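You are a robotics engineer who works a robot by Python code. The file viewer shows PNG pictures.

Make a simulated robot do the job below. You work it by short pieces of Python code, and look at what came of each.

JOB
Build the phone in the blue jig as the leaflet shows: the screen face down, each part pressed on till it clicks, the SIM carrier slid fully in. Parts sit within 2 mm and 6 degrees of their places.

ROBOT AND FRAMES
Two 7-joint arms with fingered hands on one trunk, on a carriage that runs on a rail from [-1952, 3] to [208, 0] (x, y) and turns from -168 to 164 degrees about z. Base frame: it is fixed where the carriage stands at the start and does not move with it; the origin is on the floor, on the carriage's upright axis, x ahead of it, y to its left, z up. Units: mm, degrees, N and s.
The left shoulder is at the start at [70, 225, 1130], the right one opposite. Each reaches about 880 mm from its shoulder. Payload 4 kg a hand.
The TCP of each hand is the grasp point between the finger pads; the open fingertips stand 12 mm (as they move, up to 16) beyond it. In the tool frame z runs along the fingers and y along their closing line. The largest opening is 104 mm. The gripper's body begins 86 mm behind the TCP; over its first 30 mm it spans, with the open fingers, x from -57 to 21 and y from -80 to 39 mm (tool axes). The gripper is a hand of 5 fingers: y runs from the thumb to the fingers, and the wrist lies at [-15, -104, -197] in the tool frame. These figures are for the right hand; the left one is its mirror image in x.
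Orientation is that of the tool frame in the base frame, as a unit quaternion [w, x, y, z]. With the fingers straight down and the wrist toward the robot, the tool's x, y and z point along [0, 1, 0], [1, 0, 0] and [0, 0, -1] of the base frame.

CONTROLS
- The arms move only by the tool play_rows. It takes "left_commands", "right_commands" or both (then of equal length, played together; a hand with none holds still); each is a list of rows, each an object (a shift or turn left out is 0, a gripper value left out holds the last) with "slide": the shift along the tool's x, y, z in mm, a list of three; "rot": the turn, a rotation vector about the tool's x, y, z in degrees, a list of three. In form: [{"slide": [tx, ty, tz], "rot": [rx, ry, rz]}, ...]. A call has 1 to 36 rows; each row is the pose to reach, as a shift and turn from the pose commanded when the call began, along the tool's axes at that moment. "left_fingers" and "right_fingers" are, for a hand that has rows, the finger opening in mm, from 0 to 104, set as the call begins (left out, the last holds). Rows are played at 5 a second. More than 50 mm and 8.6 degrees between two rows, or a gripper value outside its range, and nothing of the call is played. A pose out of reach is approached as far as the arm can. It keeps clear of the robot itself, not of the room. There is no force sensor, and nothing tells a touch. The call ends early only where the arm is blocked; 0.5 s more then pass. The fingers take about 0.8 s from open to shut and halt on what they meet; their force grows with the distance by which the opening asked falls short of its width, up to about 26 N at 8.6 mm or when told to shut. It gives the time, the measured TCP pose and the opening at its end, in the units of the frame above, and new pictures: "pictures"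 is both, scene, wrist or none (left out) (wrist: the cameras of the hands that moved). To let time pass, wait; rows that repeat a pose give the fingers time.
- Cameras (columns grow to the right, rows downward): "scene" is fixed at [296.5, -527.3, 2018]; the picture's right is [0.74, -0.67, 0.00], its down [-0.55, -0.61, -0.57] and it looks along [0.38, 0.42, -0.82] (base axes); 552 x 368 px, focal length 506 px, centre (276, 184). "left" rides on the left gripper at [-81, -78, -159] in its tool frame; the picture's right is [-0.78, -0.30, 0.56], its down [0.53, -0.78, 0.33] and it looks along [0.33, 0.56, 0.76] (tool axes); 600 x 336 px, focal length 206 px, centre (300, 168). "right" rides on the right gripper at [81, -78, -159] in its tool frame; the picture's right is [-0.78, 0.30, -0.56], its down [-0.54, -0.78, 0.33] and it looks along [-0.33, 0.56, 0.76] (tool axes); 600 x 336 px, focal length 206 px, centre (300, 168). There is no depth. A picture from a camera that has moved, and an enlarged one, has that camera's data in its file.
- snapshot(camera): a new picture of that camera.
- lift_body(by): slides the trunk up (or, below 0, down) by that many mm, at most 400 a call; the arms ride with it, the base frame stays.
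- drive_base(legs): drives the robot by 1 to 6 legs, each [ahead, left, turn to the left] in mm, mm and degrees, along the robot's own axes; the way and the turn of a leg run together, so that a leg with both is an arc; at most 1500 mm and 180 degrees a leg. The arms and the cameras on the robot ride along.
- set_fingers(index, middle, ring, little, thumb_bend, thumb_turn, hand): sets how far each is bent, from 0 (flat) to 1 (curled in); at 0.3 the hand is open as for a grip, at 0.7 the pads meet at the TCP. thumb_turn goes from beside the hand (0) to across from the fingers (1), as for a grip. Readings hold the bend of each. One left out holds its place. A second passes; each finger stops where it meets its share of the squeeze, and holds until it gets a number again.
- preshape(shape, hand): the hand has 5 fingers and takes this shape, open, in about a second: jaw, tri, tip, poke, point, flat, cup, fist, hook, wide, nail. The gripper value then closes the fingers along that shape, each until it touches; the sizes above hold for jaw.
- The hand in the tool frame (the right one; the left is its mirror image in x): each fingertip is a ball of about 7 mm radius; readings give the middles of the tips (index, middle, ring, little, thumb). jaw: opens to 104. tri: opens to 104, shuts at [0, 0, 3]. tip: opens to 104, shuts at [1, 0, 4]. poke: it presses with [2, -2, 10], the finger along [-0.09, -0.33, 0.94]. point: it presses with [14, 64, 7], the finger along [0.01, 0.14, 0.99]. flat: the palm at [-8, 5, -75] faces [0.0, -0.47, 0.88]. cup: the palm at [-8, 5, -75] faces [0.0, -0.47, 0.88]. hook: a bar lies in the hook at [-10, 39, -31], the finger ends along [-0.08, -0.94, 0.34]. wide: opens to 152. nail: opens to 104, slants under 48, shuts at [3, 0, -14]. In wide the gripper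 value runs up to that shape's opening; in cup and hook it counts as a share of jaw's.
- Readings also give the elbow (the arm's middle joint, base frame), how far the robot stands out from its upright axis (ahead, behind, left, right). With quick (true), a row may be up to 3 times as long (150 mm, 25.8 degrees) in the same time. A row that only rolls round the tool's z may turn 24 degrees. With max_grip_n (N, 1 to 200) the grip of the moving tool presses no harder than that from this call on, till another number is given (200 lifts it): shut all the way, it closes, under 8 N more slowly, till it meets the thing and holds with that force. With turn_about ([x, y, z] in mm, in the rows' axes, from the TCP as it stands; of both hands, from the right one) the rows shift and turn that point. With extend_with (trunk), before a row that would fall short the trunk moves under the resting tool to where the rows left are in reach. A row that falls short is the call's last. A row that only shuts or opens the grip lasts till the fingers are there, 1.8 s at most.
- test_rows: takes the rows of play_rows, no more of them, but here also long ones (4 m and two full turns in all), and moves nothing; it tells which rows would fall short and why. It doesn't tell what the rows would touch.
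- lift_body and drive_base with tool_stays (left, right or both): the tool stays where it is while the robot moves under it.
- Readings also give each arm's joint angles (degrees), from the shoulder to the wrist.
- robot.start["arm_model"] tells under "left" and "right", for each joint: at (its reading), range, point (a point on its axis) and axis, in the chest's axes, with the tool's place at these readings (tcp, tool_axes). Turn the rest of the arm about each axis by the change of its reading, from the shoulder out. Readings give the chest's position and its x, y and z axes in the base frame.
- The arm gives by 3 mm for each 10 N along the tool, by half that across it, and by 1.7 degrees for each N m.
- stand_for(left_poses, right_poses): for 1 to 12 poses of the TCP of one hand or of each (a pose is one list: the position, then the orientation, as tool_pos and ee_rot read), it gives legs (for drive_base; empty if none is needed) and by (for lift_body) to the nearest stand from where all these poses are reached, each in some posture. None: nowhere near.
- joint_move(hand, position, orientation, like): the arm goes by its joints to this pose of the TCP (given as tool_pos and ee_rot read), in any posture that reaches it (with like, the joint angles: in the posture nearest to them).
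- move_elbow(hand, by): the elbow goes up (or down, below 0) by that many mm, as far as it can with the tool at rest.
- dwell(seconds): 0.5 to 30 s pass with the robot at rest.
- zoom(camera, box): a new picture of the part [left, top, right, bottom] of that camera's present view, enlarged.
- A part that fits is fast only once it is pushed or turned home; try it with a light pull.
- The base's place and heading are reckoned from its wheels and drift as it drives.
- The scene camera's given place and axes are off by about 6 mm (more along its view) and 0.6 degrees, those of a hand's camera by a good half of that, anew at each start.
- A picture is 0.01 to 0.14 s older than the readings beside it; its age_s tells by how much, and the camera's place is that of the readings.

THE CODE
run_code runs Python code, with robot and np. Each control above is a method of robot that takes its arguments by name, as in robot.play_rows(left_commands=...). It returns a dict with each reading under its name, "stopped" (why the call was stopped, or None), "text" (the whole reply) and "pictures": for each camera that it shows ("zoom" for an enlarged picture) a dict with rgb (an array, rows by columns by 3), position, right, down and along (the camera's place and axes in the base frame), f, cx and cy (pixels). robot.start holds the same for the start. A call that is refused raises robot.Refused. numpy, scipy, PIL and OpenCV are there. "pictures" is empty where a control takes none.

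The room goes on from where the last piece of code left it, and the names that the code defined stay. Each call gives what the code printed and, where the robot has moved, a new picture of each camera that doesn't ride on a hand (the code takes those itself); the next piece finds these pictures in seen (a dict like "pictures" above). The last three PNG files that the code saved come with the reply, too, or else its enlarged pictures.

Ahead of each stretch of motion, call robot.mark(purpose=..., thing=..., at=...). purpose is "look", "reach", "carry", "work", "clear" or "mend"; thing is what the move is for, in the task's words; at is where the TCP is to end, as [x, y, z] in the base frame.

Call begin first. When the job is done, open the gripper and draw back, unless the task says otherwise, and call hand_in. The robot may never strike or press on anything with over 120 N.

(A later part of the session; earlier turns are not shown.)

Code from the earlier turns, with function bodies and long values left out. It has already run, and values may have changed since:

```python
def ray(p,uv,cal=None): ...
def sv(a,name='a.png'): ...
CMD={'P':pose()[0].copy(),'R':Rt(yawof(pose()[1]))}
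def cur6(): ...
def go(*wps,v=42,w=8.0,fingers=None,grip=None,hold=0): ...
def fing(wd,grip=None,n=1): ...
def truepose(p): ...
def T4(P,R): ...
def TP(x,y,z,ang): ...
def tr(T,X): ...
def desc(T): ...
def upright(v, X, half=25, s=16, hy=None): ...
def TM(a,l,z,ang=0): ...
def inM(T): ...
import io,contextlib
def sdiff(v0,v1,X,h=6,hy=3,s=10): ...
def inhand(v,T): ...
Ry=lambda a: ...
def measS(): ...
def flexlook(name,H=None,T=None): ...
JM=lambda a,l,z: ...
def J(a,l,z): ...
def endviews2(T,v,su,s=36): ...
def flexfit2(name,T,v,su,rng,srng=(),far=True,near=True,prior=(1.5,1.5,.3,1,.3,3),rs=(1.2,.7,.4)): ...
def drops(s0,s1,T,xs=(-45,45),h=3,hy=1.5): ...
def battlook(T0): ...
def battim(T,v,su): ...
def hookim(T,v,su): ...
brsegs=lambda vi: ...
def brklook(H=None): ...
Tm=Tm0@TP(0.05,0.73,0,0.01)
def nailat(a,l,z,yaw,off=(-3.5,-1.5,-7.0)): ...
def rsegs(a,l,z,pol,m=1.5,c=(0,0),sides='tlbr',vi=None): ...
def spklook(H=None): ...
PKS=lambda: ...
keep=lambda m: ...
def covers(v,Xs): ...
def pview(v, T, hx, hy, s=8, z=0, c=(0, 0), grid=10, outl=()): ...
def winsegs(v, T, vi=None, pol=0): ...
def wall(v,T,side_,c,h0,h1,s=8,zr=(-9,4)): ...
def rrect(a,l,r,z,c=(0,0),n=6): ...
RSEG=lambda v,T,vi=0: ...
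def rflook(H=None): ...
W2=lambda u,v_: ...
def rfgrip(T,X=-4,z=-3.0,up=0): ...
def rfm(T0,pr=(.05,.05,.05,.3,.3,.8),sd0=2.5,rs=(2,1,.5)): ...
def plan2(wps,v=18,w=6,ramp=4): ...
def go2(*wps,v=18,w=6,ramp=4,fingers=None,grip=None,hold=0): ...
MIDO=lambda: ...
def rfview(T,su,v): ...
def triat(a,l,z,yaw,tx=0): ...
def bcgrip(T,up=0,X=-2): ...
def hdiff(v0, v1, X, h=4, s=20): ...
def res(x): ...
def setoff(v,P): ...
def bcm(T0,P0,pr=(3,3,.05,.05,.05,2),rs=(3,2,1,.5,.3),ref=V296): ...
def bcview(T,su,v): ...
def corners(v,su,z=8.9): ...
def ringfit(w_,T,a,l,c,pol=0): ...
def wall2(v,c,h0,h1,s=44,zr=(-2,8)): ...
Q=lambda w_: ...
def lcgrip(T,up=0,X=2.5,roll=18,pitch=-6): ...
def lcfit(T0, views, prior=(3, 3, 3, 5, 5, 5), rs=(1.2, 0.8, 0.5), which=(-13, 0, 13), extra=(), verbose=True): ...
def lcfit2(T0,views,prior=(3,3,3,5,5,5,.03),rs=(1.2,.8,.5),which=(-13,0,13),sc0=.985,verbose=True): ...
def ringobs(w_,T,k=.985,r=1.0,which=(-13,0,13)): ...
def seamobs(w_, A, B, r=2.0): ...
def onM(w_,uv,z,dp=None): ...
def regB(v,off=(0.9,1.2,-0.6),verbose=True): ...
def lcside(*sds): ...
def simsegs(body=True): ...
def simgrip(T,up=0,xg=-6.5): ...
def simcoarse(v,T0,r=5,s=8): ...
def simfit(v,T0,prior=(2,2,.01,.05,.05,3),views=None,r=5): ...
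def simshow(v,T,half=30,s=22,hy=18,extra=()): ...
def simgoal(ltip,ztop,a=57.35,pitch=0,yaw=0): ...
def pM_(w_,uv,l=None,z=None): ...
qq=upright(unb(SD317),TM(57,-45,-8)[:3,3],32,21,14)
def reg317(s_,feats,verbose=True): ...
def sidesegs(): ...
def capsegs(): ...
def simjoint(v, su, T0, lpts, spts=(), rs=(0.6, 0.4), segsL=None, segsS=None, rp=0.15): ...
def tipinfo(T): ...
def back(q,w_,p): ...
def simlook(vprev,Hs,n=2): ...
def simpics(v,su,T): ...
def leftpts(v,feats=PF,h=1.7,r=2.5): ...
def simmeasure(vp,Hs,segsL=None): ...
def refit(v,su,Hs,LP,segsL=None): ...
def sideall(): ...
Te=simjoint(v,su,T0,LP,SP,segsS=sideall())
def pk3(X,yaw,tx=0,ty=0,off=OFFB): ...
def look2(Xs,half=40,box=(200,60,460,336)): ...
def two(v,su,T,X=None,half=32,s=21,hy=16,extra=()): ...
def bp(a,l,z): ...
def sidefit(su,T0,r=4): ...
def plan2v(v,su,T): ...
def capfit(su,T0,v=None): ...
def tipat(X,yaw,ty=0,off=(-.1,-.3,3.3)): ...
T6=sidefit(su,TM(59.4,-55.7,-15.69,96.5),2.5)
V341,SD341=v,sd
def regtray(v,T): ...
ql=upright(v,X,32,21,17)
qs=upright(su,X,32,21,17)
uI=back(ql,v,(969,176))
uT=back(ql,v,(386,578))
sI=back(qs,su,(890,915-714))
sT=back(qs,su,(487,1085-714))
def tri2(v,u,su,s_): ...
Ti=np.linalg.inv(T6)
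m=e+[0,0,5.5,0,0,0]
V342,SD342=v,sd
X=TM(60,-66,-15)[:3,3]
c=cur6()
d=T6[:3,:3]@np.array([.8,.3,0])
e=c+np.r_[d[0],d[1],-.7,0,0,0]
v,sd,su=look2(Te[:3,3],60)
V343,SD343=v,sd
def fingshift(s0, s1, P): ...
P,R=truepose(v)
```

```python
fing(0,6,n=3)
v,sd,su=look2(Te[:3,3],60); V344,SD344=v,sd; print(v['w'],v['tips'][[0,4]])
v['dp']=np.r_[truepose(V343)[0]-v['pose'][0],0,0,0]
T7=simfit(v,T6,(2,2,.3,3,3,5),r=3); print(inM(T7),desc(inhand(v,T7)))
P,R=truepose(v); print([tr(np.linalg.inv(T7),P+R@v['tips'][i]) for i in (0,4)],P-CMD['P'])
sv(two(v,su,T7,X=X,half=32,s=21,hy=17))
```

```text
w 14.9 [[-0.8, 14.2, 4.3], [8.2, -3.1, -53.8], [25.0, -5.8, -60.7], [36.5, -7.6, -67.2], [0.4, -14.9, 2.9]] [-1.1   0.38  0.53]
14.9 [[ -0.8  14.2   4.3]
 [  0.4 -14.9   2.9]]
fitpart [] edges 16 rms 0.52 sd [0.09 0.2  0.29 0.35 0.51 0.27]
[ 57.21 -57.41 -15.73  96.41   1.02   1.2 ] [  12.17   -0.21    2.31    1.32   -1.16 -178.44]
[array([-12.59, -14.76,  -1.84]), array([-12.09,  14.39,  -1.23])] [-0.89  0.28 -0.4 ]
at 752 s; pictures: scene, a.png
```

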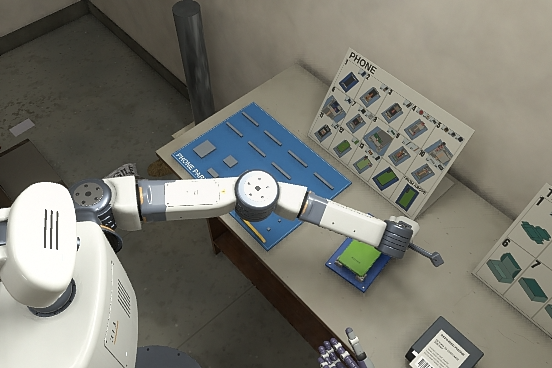

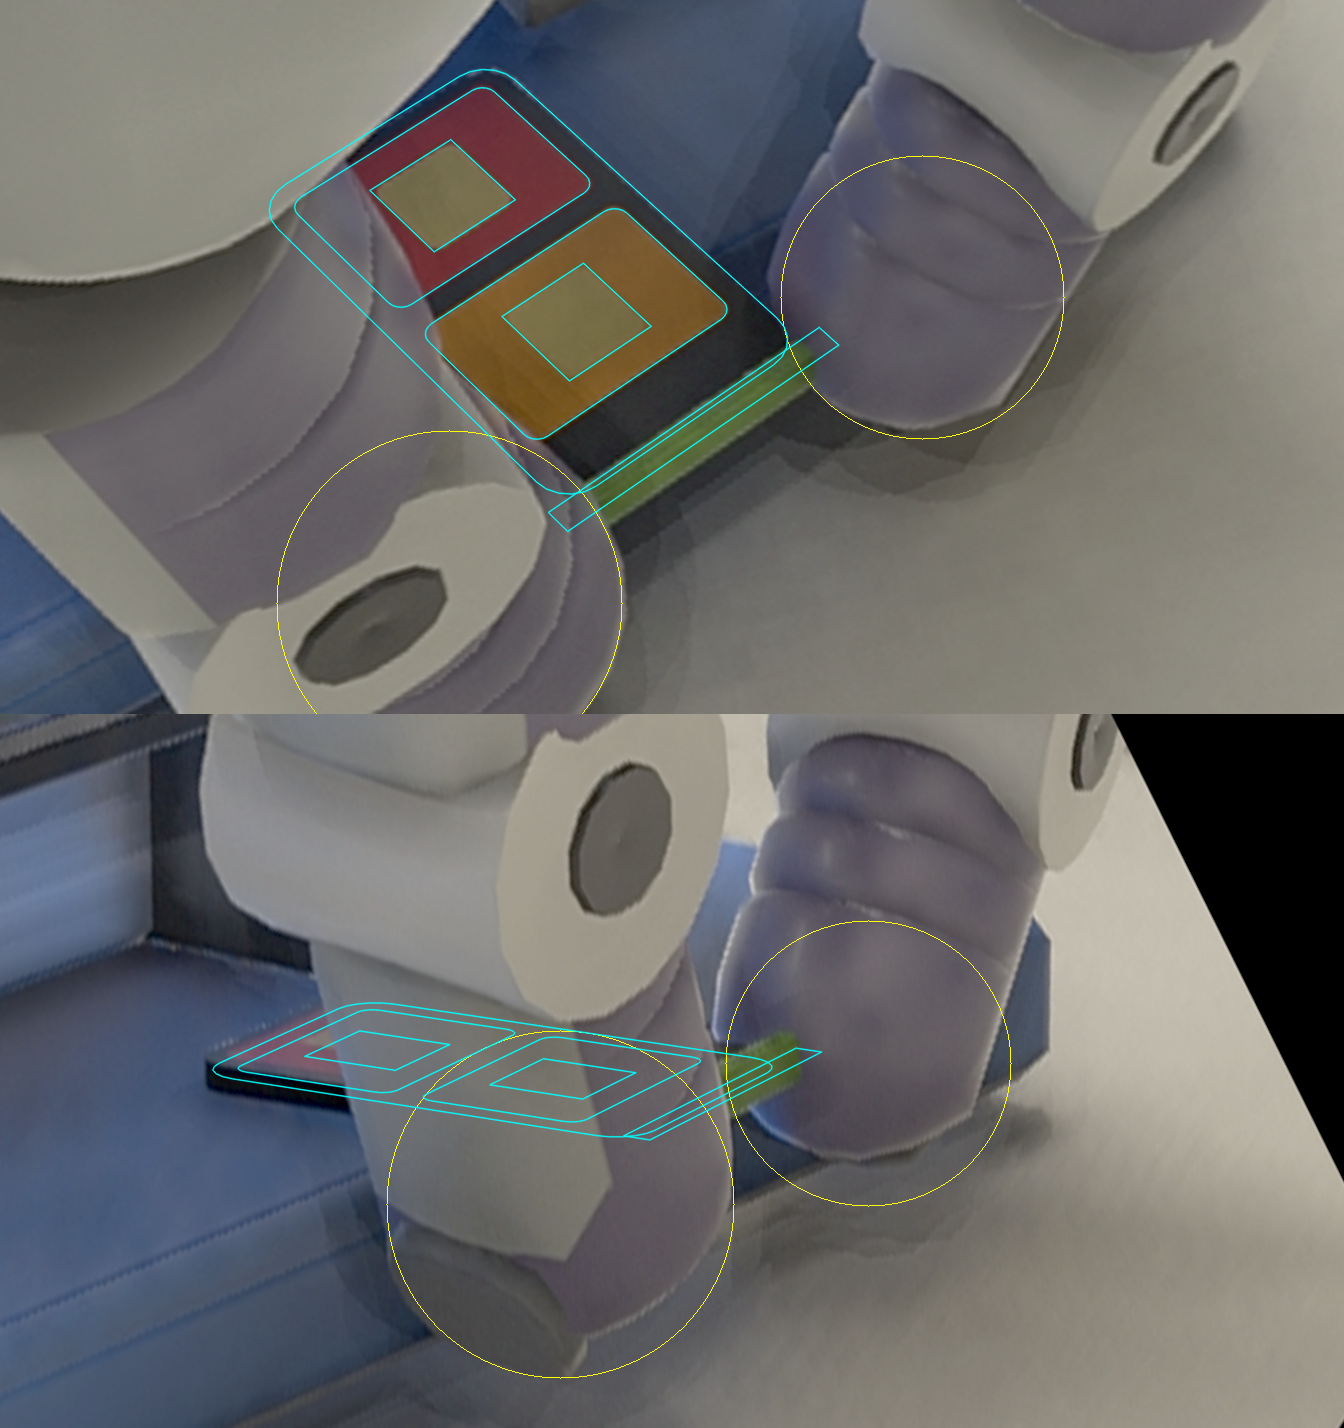

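```python
H7=inhand(v,T7); c=cur6()
robot.mark(purpose='carry',thing='SIM carrier',at=TM(57.3,-50,6)[:3,3].tolist())
go2(list(c+JM(0,-.5,5.5)),v=2,ramp=2,fingers=0,grip=9)
v,sd,su=look2(Te[:3,3],60); V345,SD345=v,sd; print(v['w'],v['tips'][[0,4]])
v['dp']=v['dp']+np.r_[-.6,-.3,.4,0,0,0]
T8=simfit(v,T4(*truepose(v))@H7,(2,2,.3,6,3,5),r=3); print(inM(T8),desc(inhand(v,T8)),desc(H7))
sv(two(v,su,T8,X=X+[0,0,4],half=32,s=21,hy=17))
```

```text
rows 5 t 753.6 at [ 955.  -287.8  842.5] err [-0.79 -0.04  0.73] w 14.3
14.3 [[  0.   14.1   4.3]
 [  0.2 -14.4   3.4]]
fitpart [] edges 11 rms 1.15 sd [0.09 0.21 0.29 0.87 0.69 0.55]
[ 56.94 -59.82  -9.83  95.47   2.2    4.71] [  10.23   -0.87    2.31    2.21   -2.38 -175.03] [  12.17   -0.21    2.31    1.32   -1.16 -178.44]
at 754 s; pictures: scene, a.png
```

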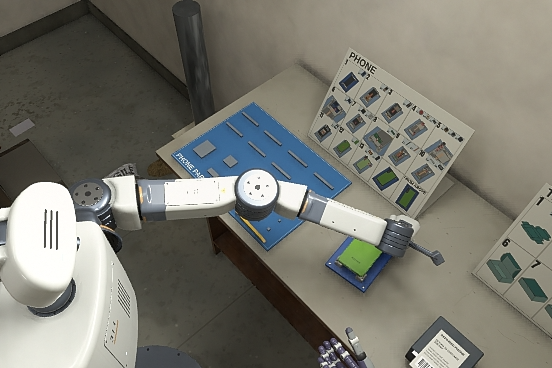

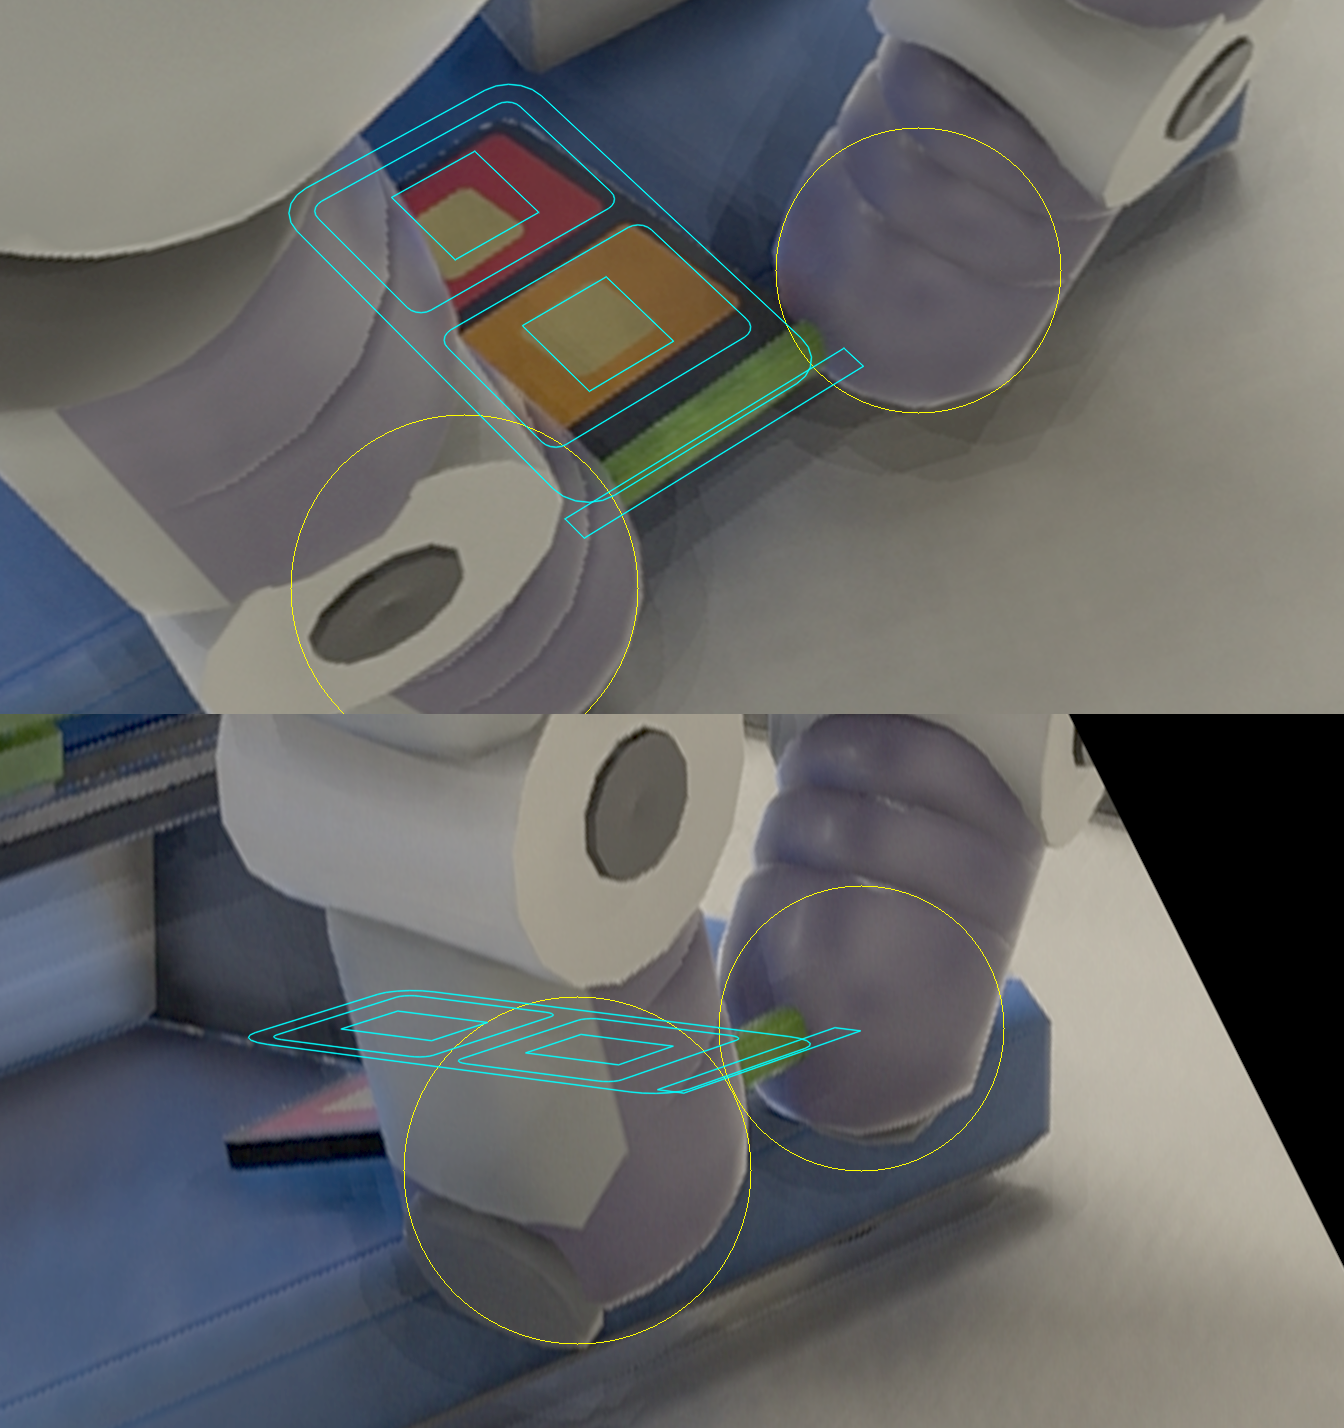

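```python
print([pM_(qq,p,z=-17.2).round(1) for p in ((536,360),(757,410),(992,330))])
v['dp']=np.r_[CMD['P']+[-.8,.3,0]-v['pose'][0],0,0,0]
def simfitp(v,Hs,pitches=(0,),prior=(2,2,.3,6,3,5)):
    # tries in-hand pitches about the grip axis
    best=None
    for p in pitches:
        H=T4([0,0,3.3],Ry(-p))@T4([0,0,-3.3],np.eye(3))@Hs; T=T4(*truepose(v))@H
        o=io.StringIO()
        with contextlib.redirect_stdout(o): T=simfit(v,T,prior,r=2)
        s=o.getvalue().split(); sc=float(s[s.index('rms')+1])-.03*int(s[s.index('edges')+1])
        if best is None or sc<best[0]: best=(sc,p,T,o.getvalue())
    print(best[1],best[3].strip()); return best[2]
T8=simfitp(v,H7,(9,12,15)); H8=inhand(v,T8); print(inM(T8),desc(H8))
P,R=truepose(v); Bc=P+R@np.array([0,-.2,3.5]); print('ball mid M',inM(TP(*Bc,0))[:3],'in tray',tr(np.linalg.inv(T8),Bc),'tip',tr(np.linalg.inv(Tm)@T8,[12,0,-1.55]))
sv(two(v,su,T8,X=X+[0,0,4],half=32,s=21,hy=17))
```

```text
[array([ 68.1, -27.5, -17.2]), array([ 68.3, -41.4, -17.2]), array([ 86.6, -42.3, -17.2])]
15 fitpart [] edges 14 rms 0.48 sd [0.09 0.2  0.29 0.27 0.5  0.3 ]
[ 57.55 -58.03 -13.    97.57  13.02   0.84] [  12.     -0.01    5.49    0.06  -13.19 -178.89]
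ball mid M [ 58.96 -69.96 -11.05] in tray [-12.14   0.16  -0.81] tip [ 56.03 -46.79 -17.21]
at 754 s; pictures: a.png
```

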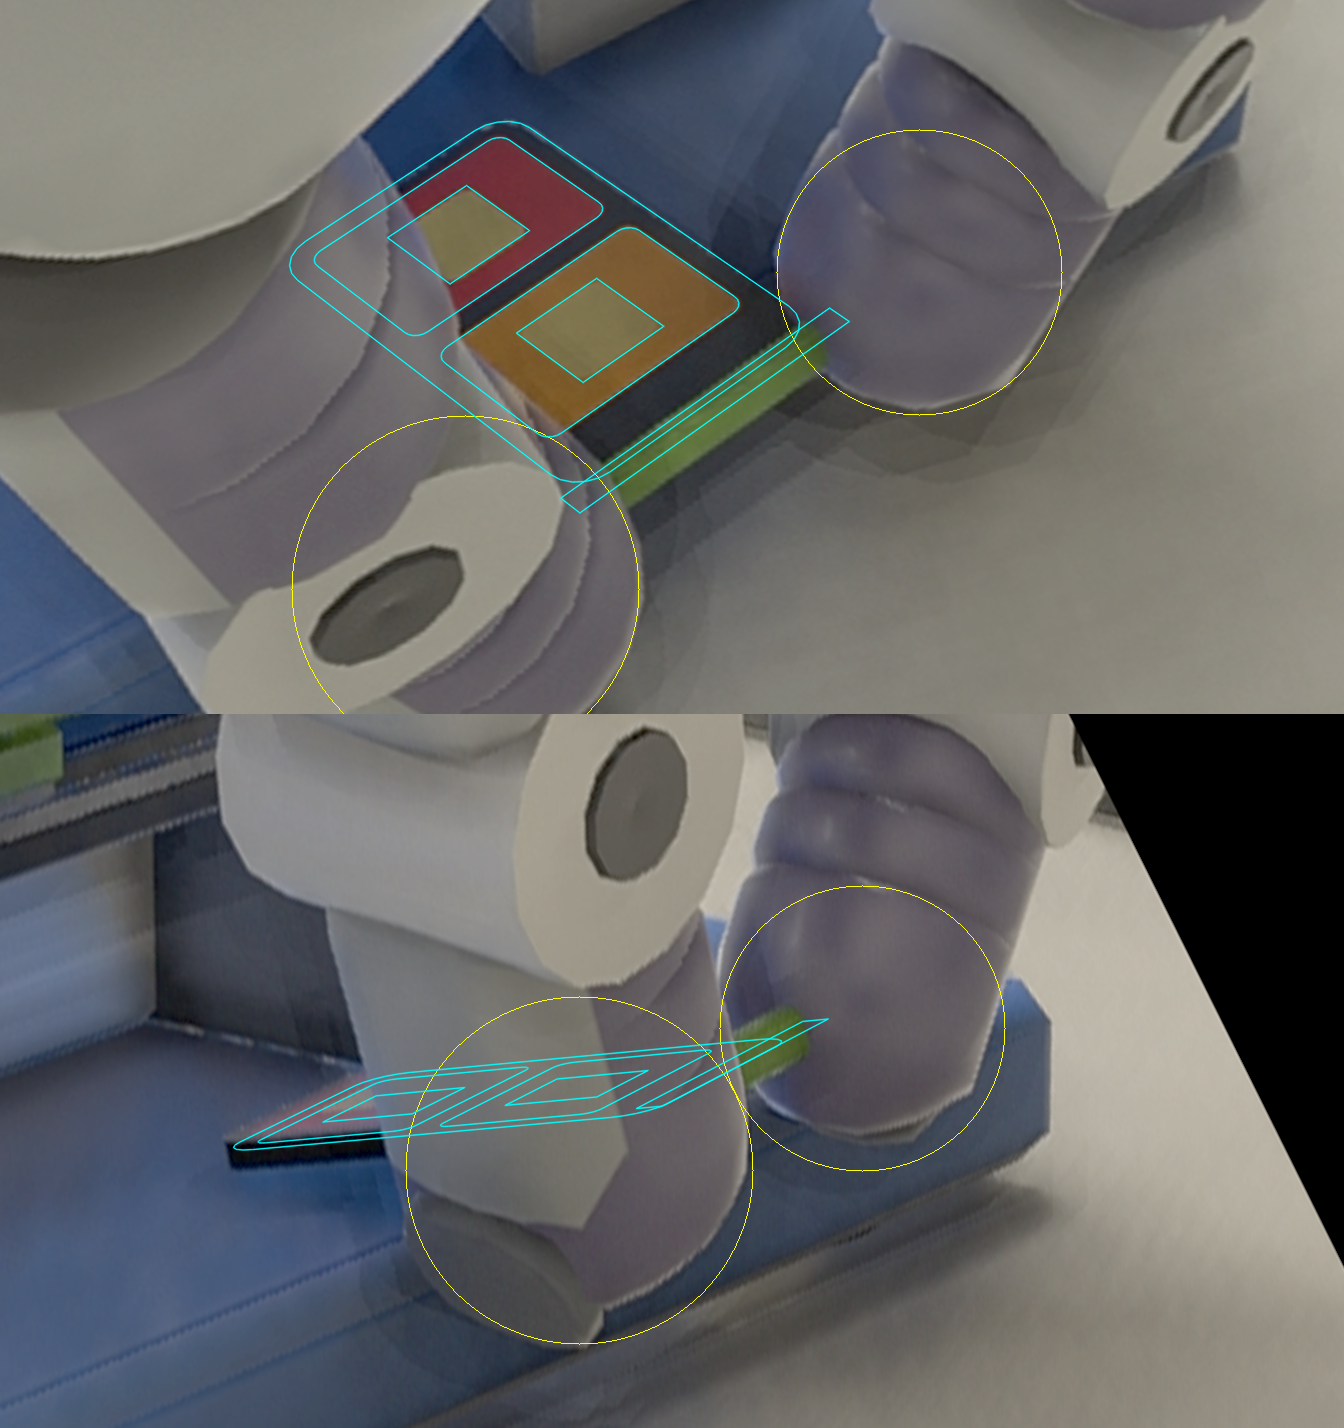

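```python
c=cur6(); e=c+JM(16,3.0,3.2)+[0,0,0,-7.6,0,0]
robot.mark(purpose='mend',thing='SIM carrier',at=e[:3].tolist())
go2(list(c+JM(9,.6,2.5)+[0,0,0,-5,0,0]),list(e),v=4.5,w=3,ramp=2,fingers=0,grip=6)
def tiplook(Hs,pitches,off=(-.8,.3,0)):
    v,sd,su=look2(tr(Tm,[70,-58,-10]),60); v['dp']=np.r_[CMD['P']+off-v['pose'][0],0,0,0]
    T=simfitp(v,Hs,pitches); H=inhand(v,T); P,R=truepose(v); Ti=np.linalg.inv(T)
    print('M',inM(T),'H',desc(H),'w',v['w']); print('ball mid in tray',tr(Ti,P+R@np.array([0,-.2,3.5])),'index',tr(Ti,P+R@v['tips'][0]),'thumb',tr(Ti,P+R@v['tips'][4]),'tip',tr(np.linalg.inv(Tm)@T,[12,0,-1.55]))
    return v,sd,su,T,H
v,sd,su,T9,H9=tiplook(H8,(6,8,10)); V346,SD346=v,sd
sv(two(v,su,T9,half=32,s=21,hy=17))
```

```text
rows 6 t 755.0 at [ 969.7 -281.9  845.1] err [-1.5   0.6   0.17] w 14.3
side reg 5 [-0.04  0.16 -0.56 -0.04 -0.    0.01]
8 fitpart [] edges 14 rms 0.42 sd [0.11 0.18 0.29 0.23 0.43 0.32]
M [ 75.15 -55.69 -11.25  89.51  19.8    1.08] H [  11.24    0.04    6.93    0.68  -19.94 -178.72] w 14.3
ball mid in tray [-11.74   0.09  -0.61] index [-12.64 -14.03  -0.84] thumb [-12.1   14.69  -0.75] tip [ 75.21 -44.92 -16.77]
at 755 s; pictures: scene, a.png
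```

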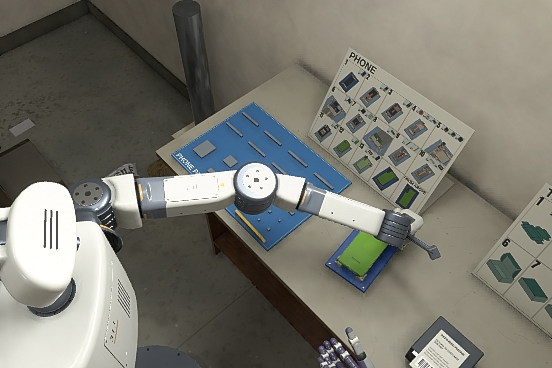

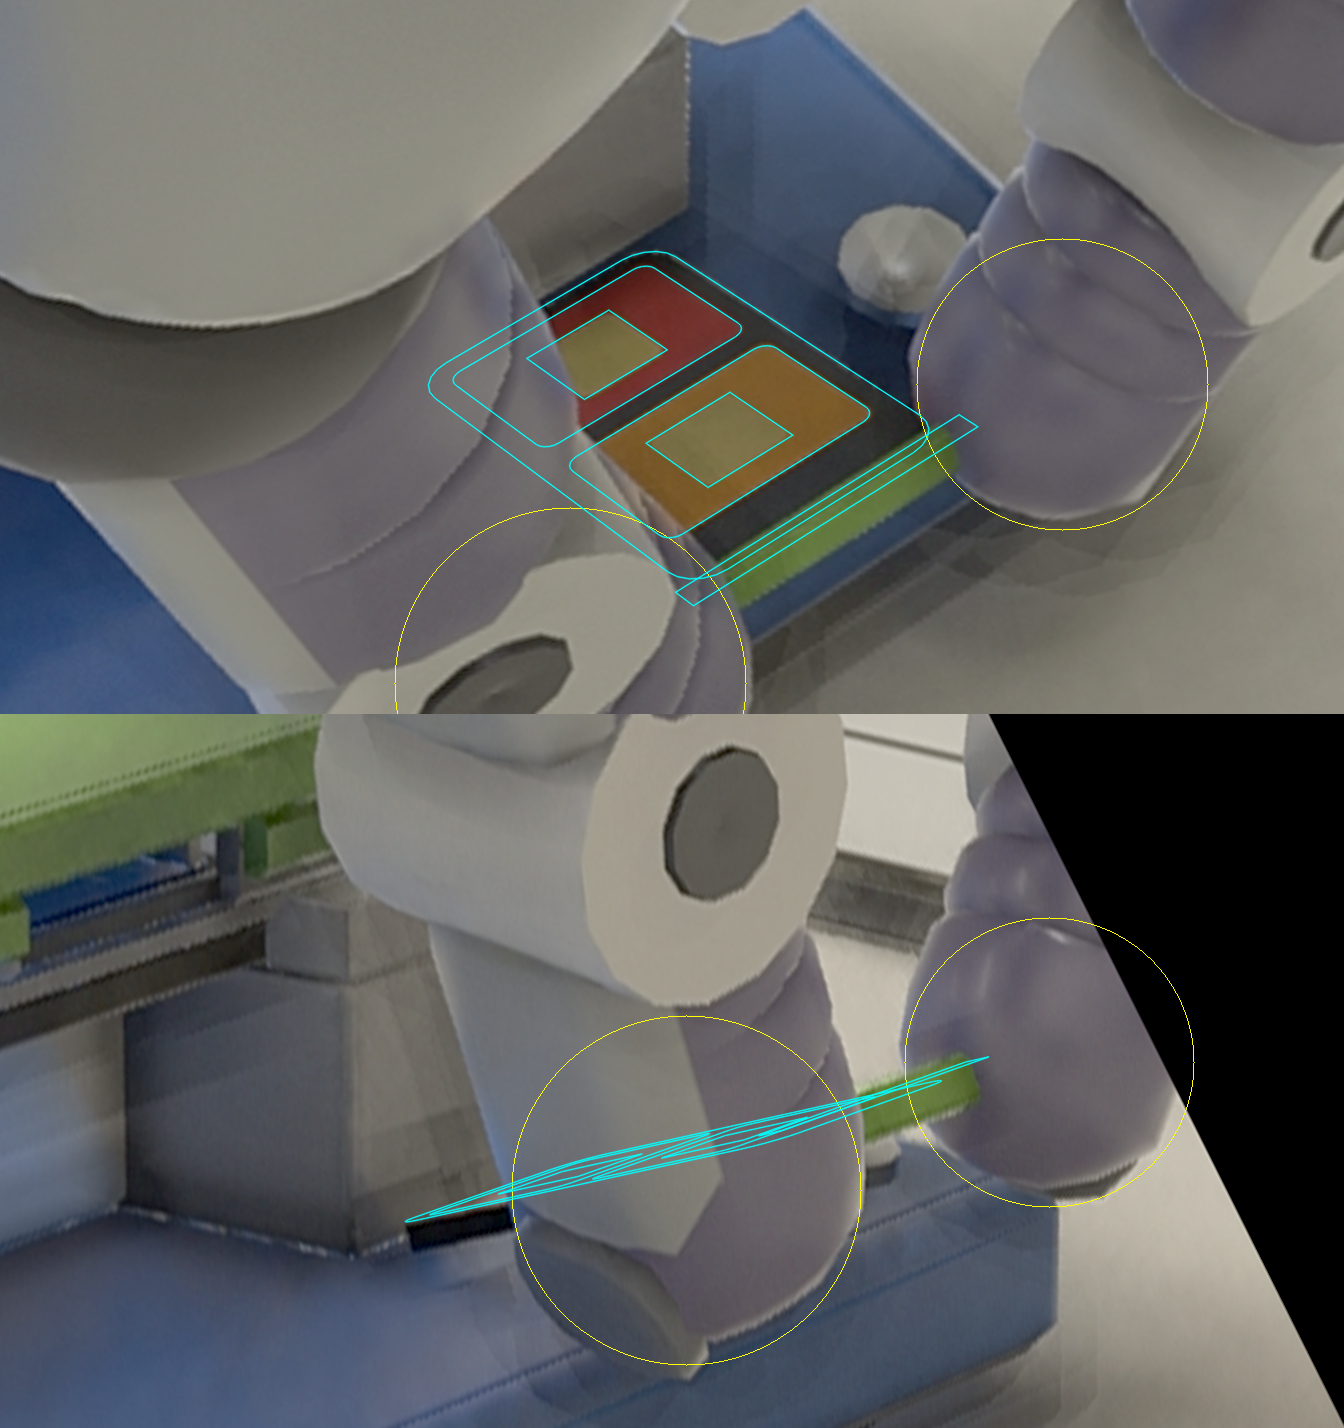

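```python
c=cur6()
go(list(c+JM(0,2.2,.6)),list(c+JM(0,5.2,.8)),v=1.0,fingers=0,grip=2.5)
H_=H9.copy(); H_=H_@TP(-1.5,0,0,0)
v,sd,su,T10,H10=tiplook(H_,(0,3,5)); V347,SD347=v,sd
sv(two(v,su,T10,half=32,s=21,hy=17))
```

```text
t 756.7 at [ 969.2 -277.   847.8] err [-1.25  0.35  2.07] rot err [0.16 0.01 0.07] w 12.4
side reg 5 [-0.03 -0.09 -0.68 -0.02  0.01  0.02]
5 fitpart [] edges 10 rms 0.60 sd [0.12 0.18 0.3  0.26 0.5  0.52]
M [ 75.33 -53.05 -10.32  87.58  25.61  -0.96] H [  8.68   0.23   6.8    2.72 -25.78 179.17] w 12.4
ball mid in tray [-9.26  0.03 -0.81] index [ -7.74 -13.52  -0.61] thumb [-10.83  13.78  -0.48] tip [ 75.79 -42.91 -16.9 ]
at 757 s; pictures: scene, a.png
```

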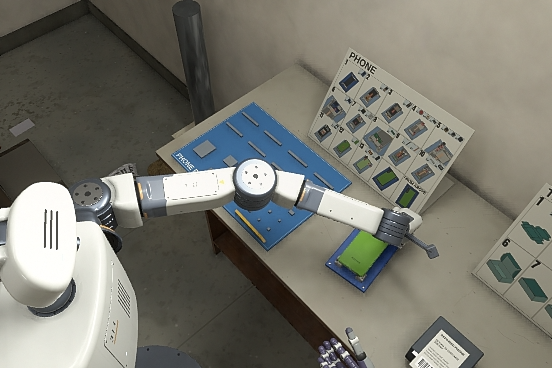

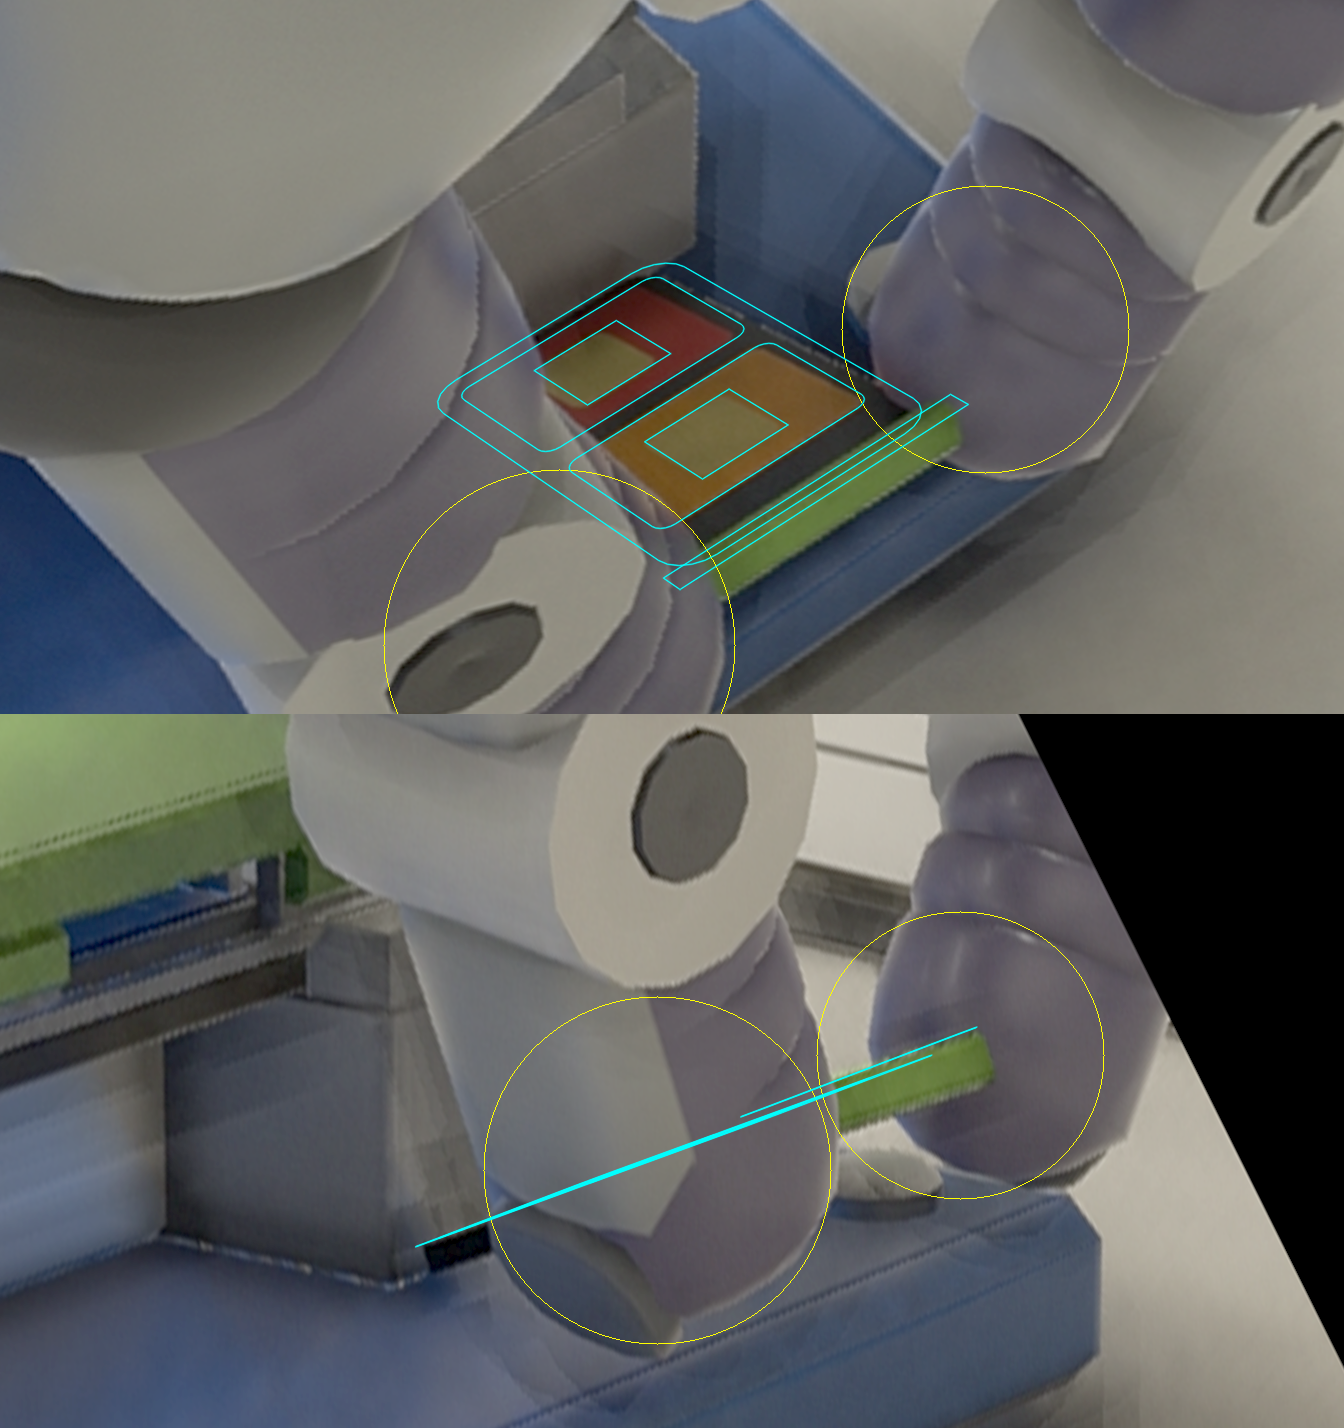

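```python
T10=simfitp(v,H10,(0,1.5,3,4.5),prior=(2,2,1,6,3,5)); H10=inhand(v,T10); print(inM(T10),desc(H10))
X=T10[:3,3]+[0,0,4]
sv(two(v,su,T10,half=32,s=21,hy=17))
sv(np.hstack([pview(V346,T9,16,18,s=20,c=(-3,0),grid=2),pview(v,T10,16,18,s=20,c=(-3,0),grid=2)]),'b.png')
```

```text
0 fitpart [] edges 12 rms 0.61 sd [0.31 0.5  0.81 0.33 0.68 0.53]
[ 75.23 -52.73 -10.86  90.07  25.41   2.24] [   8.99    0.13    7.34    0.23  -25.57 -177.63]
at 757 s; pictures: a.png, b.png
```

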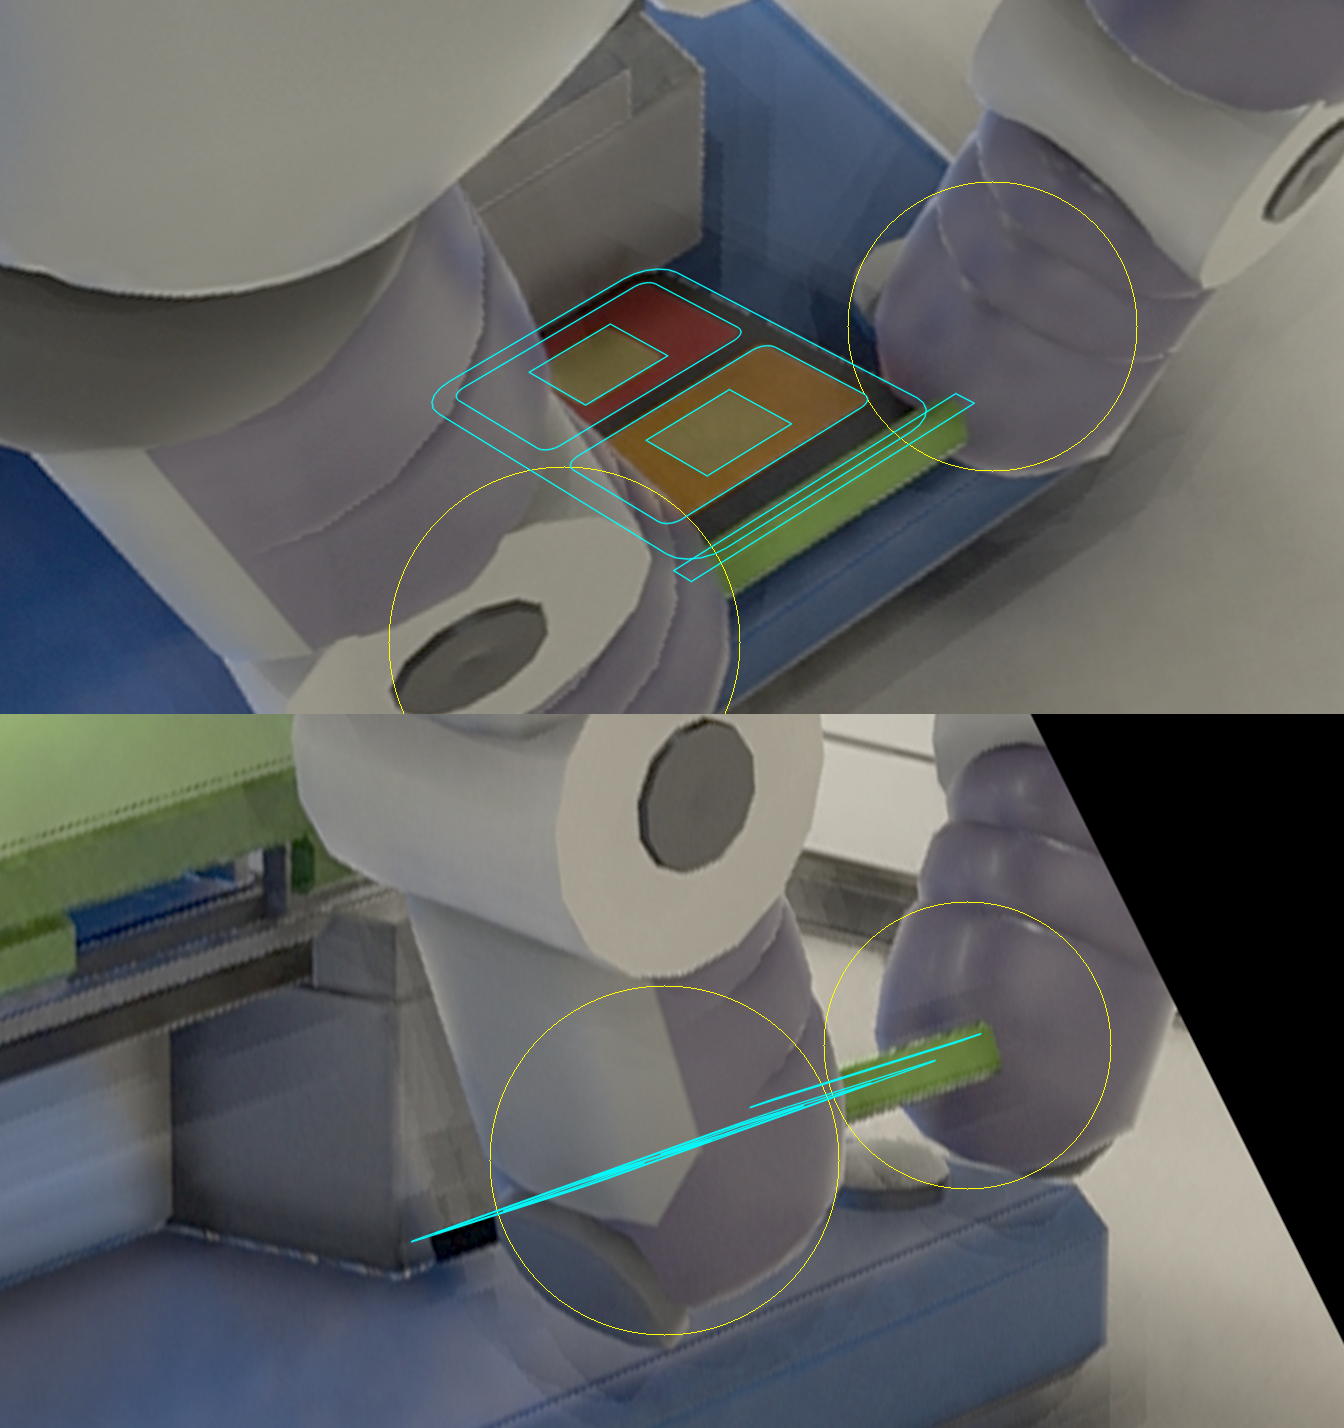

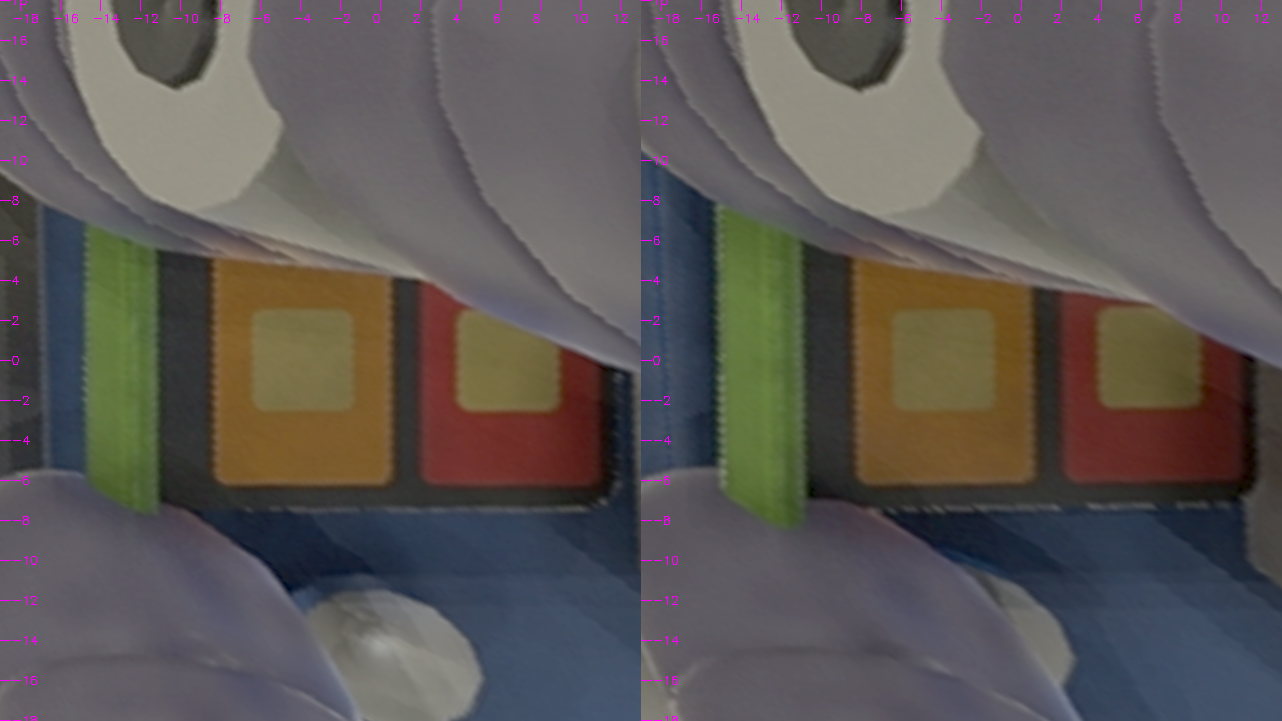

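```python
import inspect
print(CMD, cur6())
```

```text
{'P': array([ 970.45, -277.35,  845.73]), 'R': array([[-0.15,  0.99,  0.  ],
       [ 0.99,  0.15,  0.  ],
       [ 0.  ,  0.  , -1.  ]])} [ 970.45 -277.35  845.73    8.44    0.      0.  ]
at 757 s; pictures: none, as the robot has not moved
```

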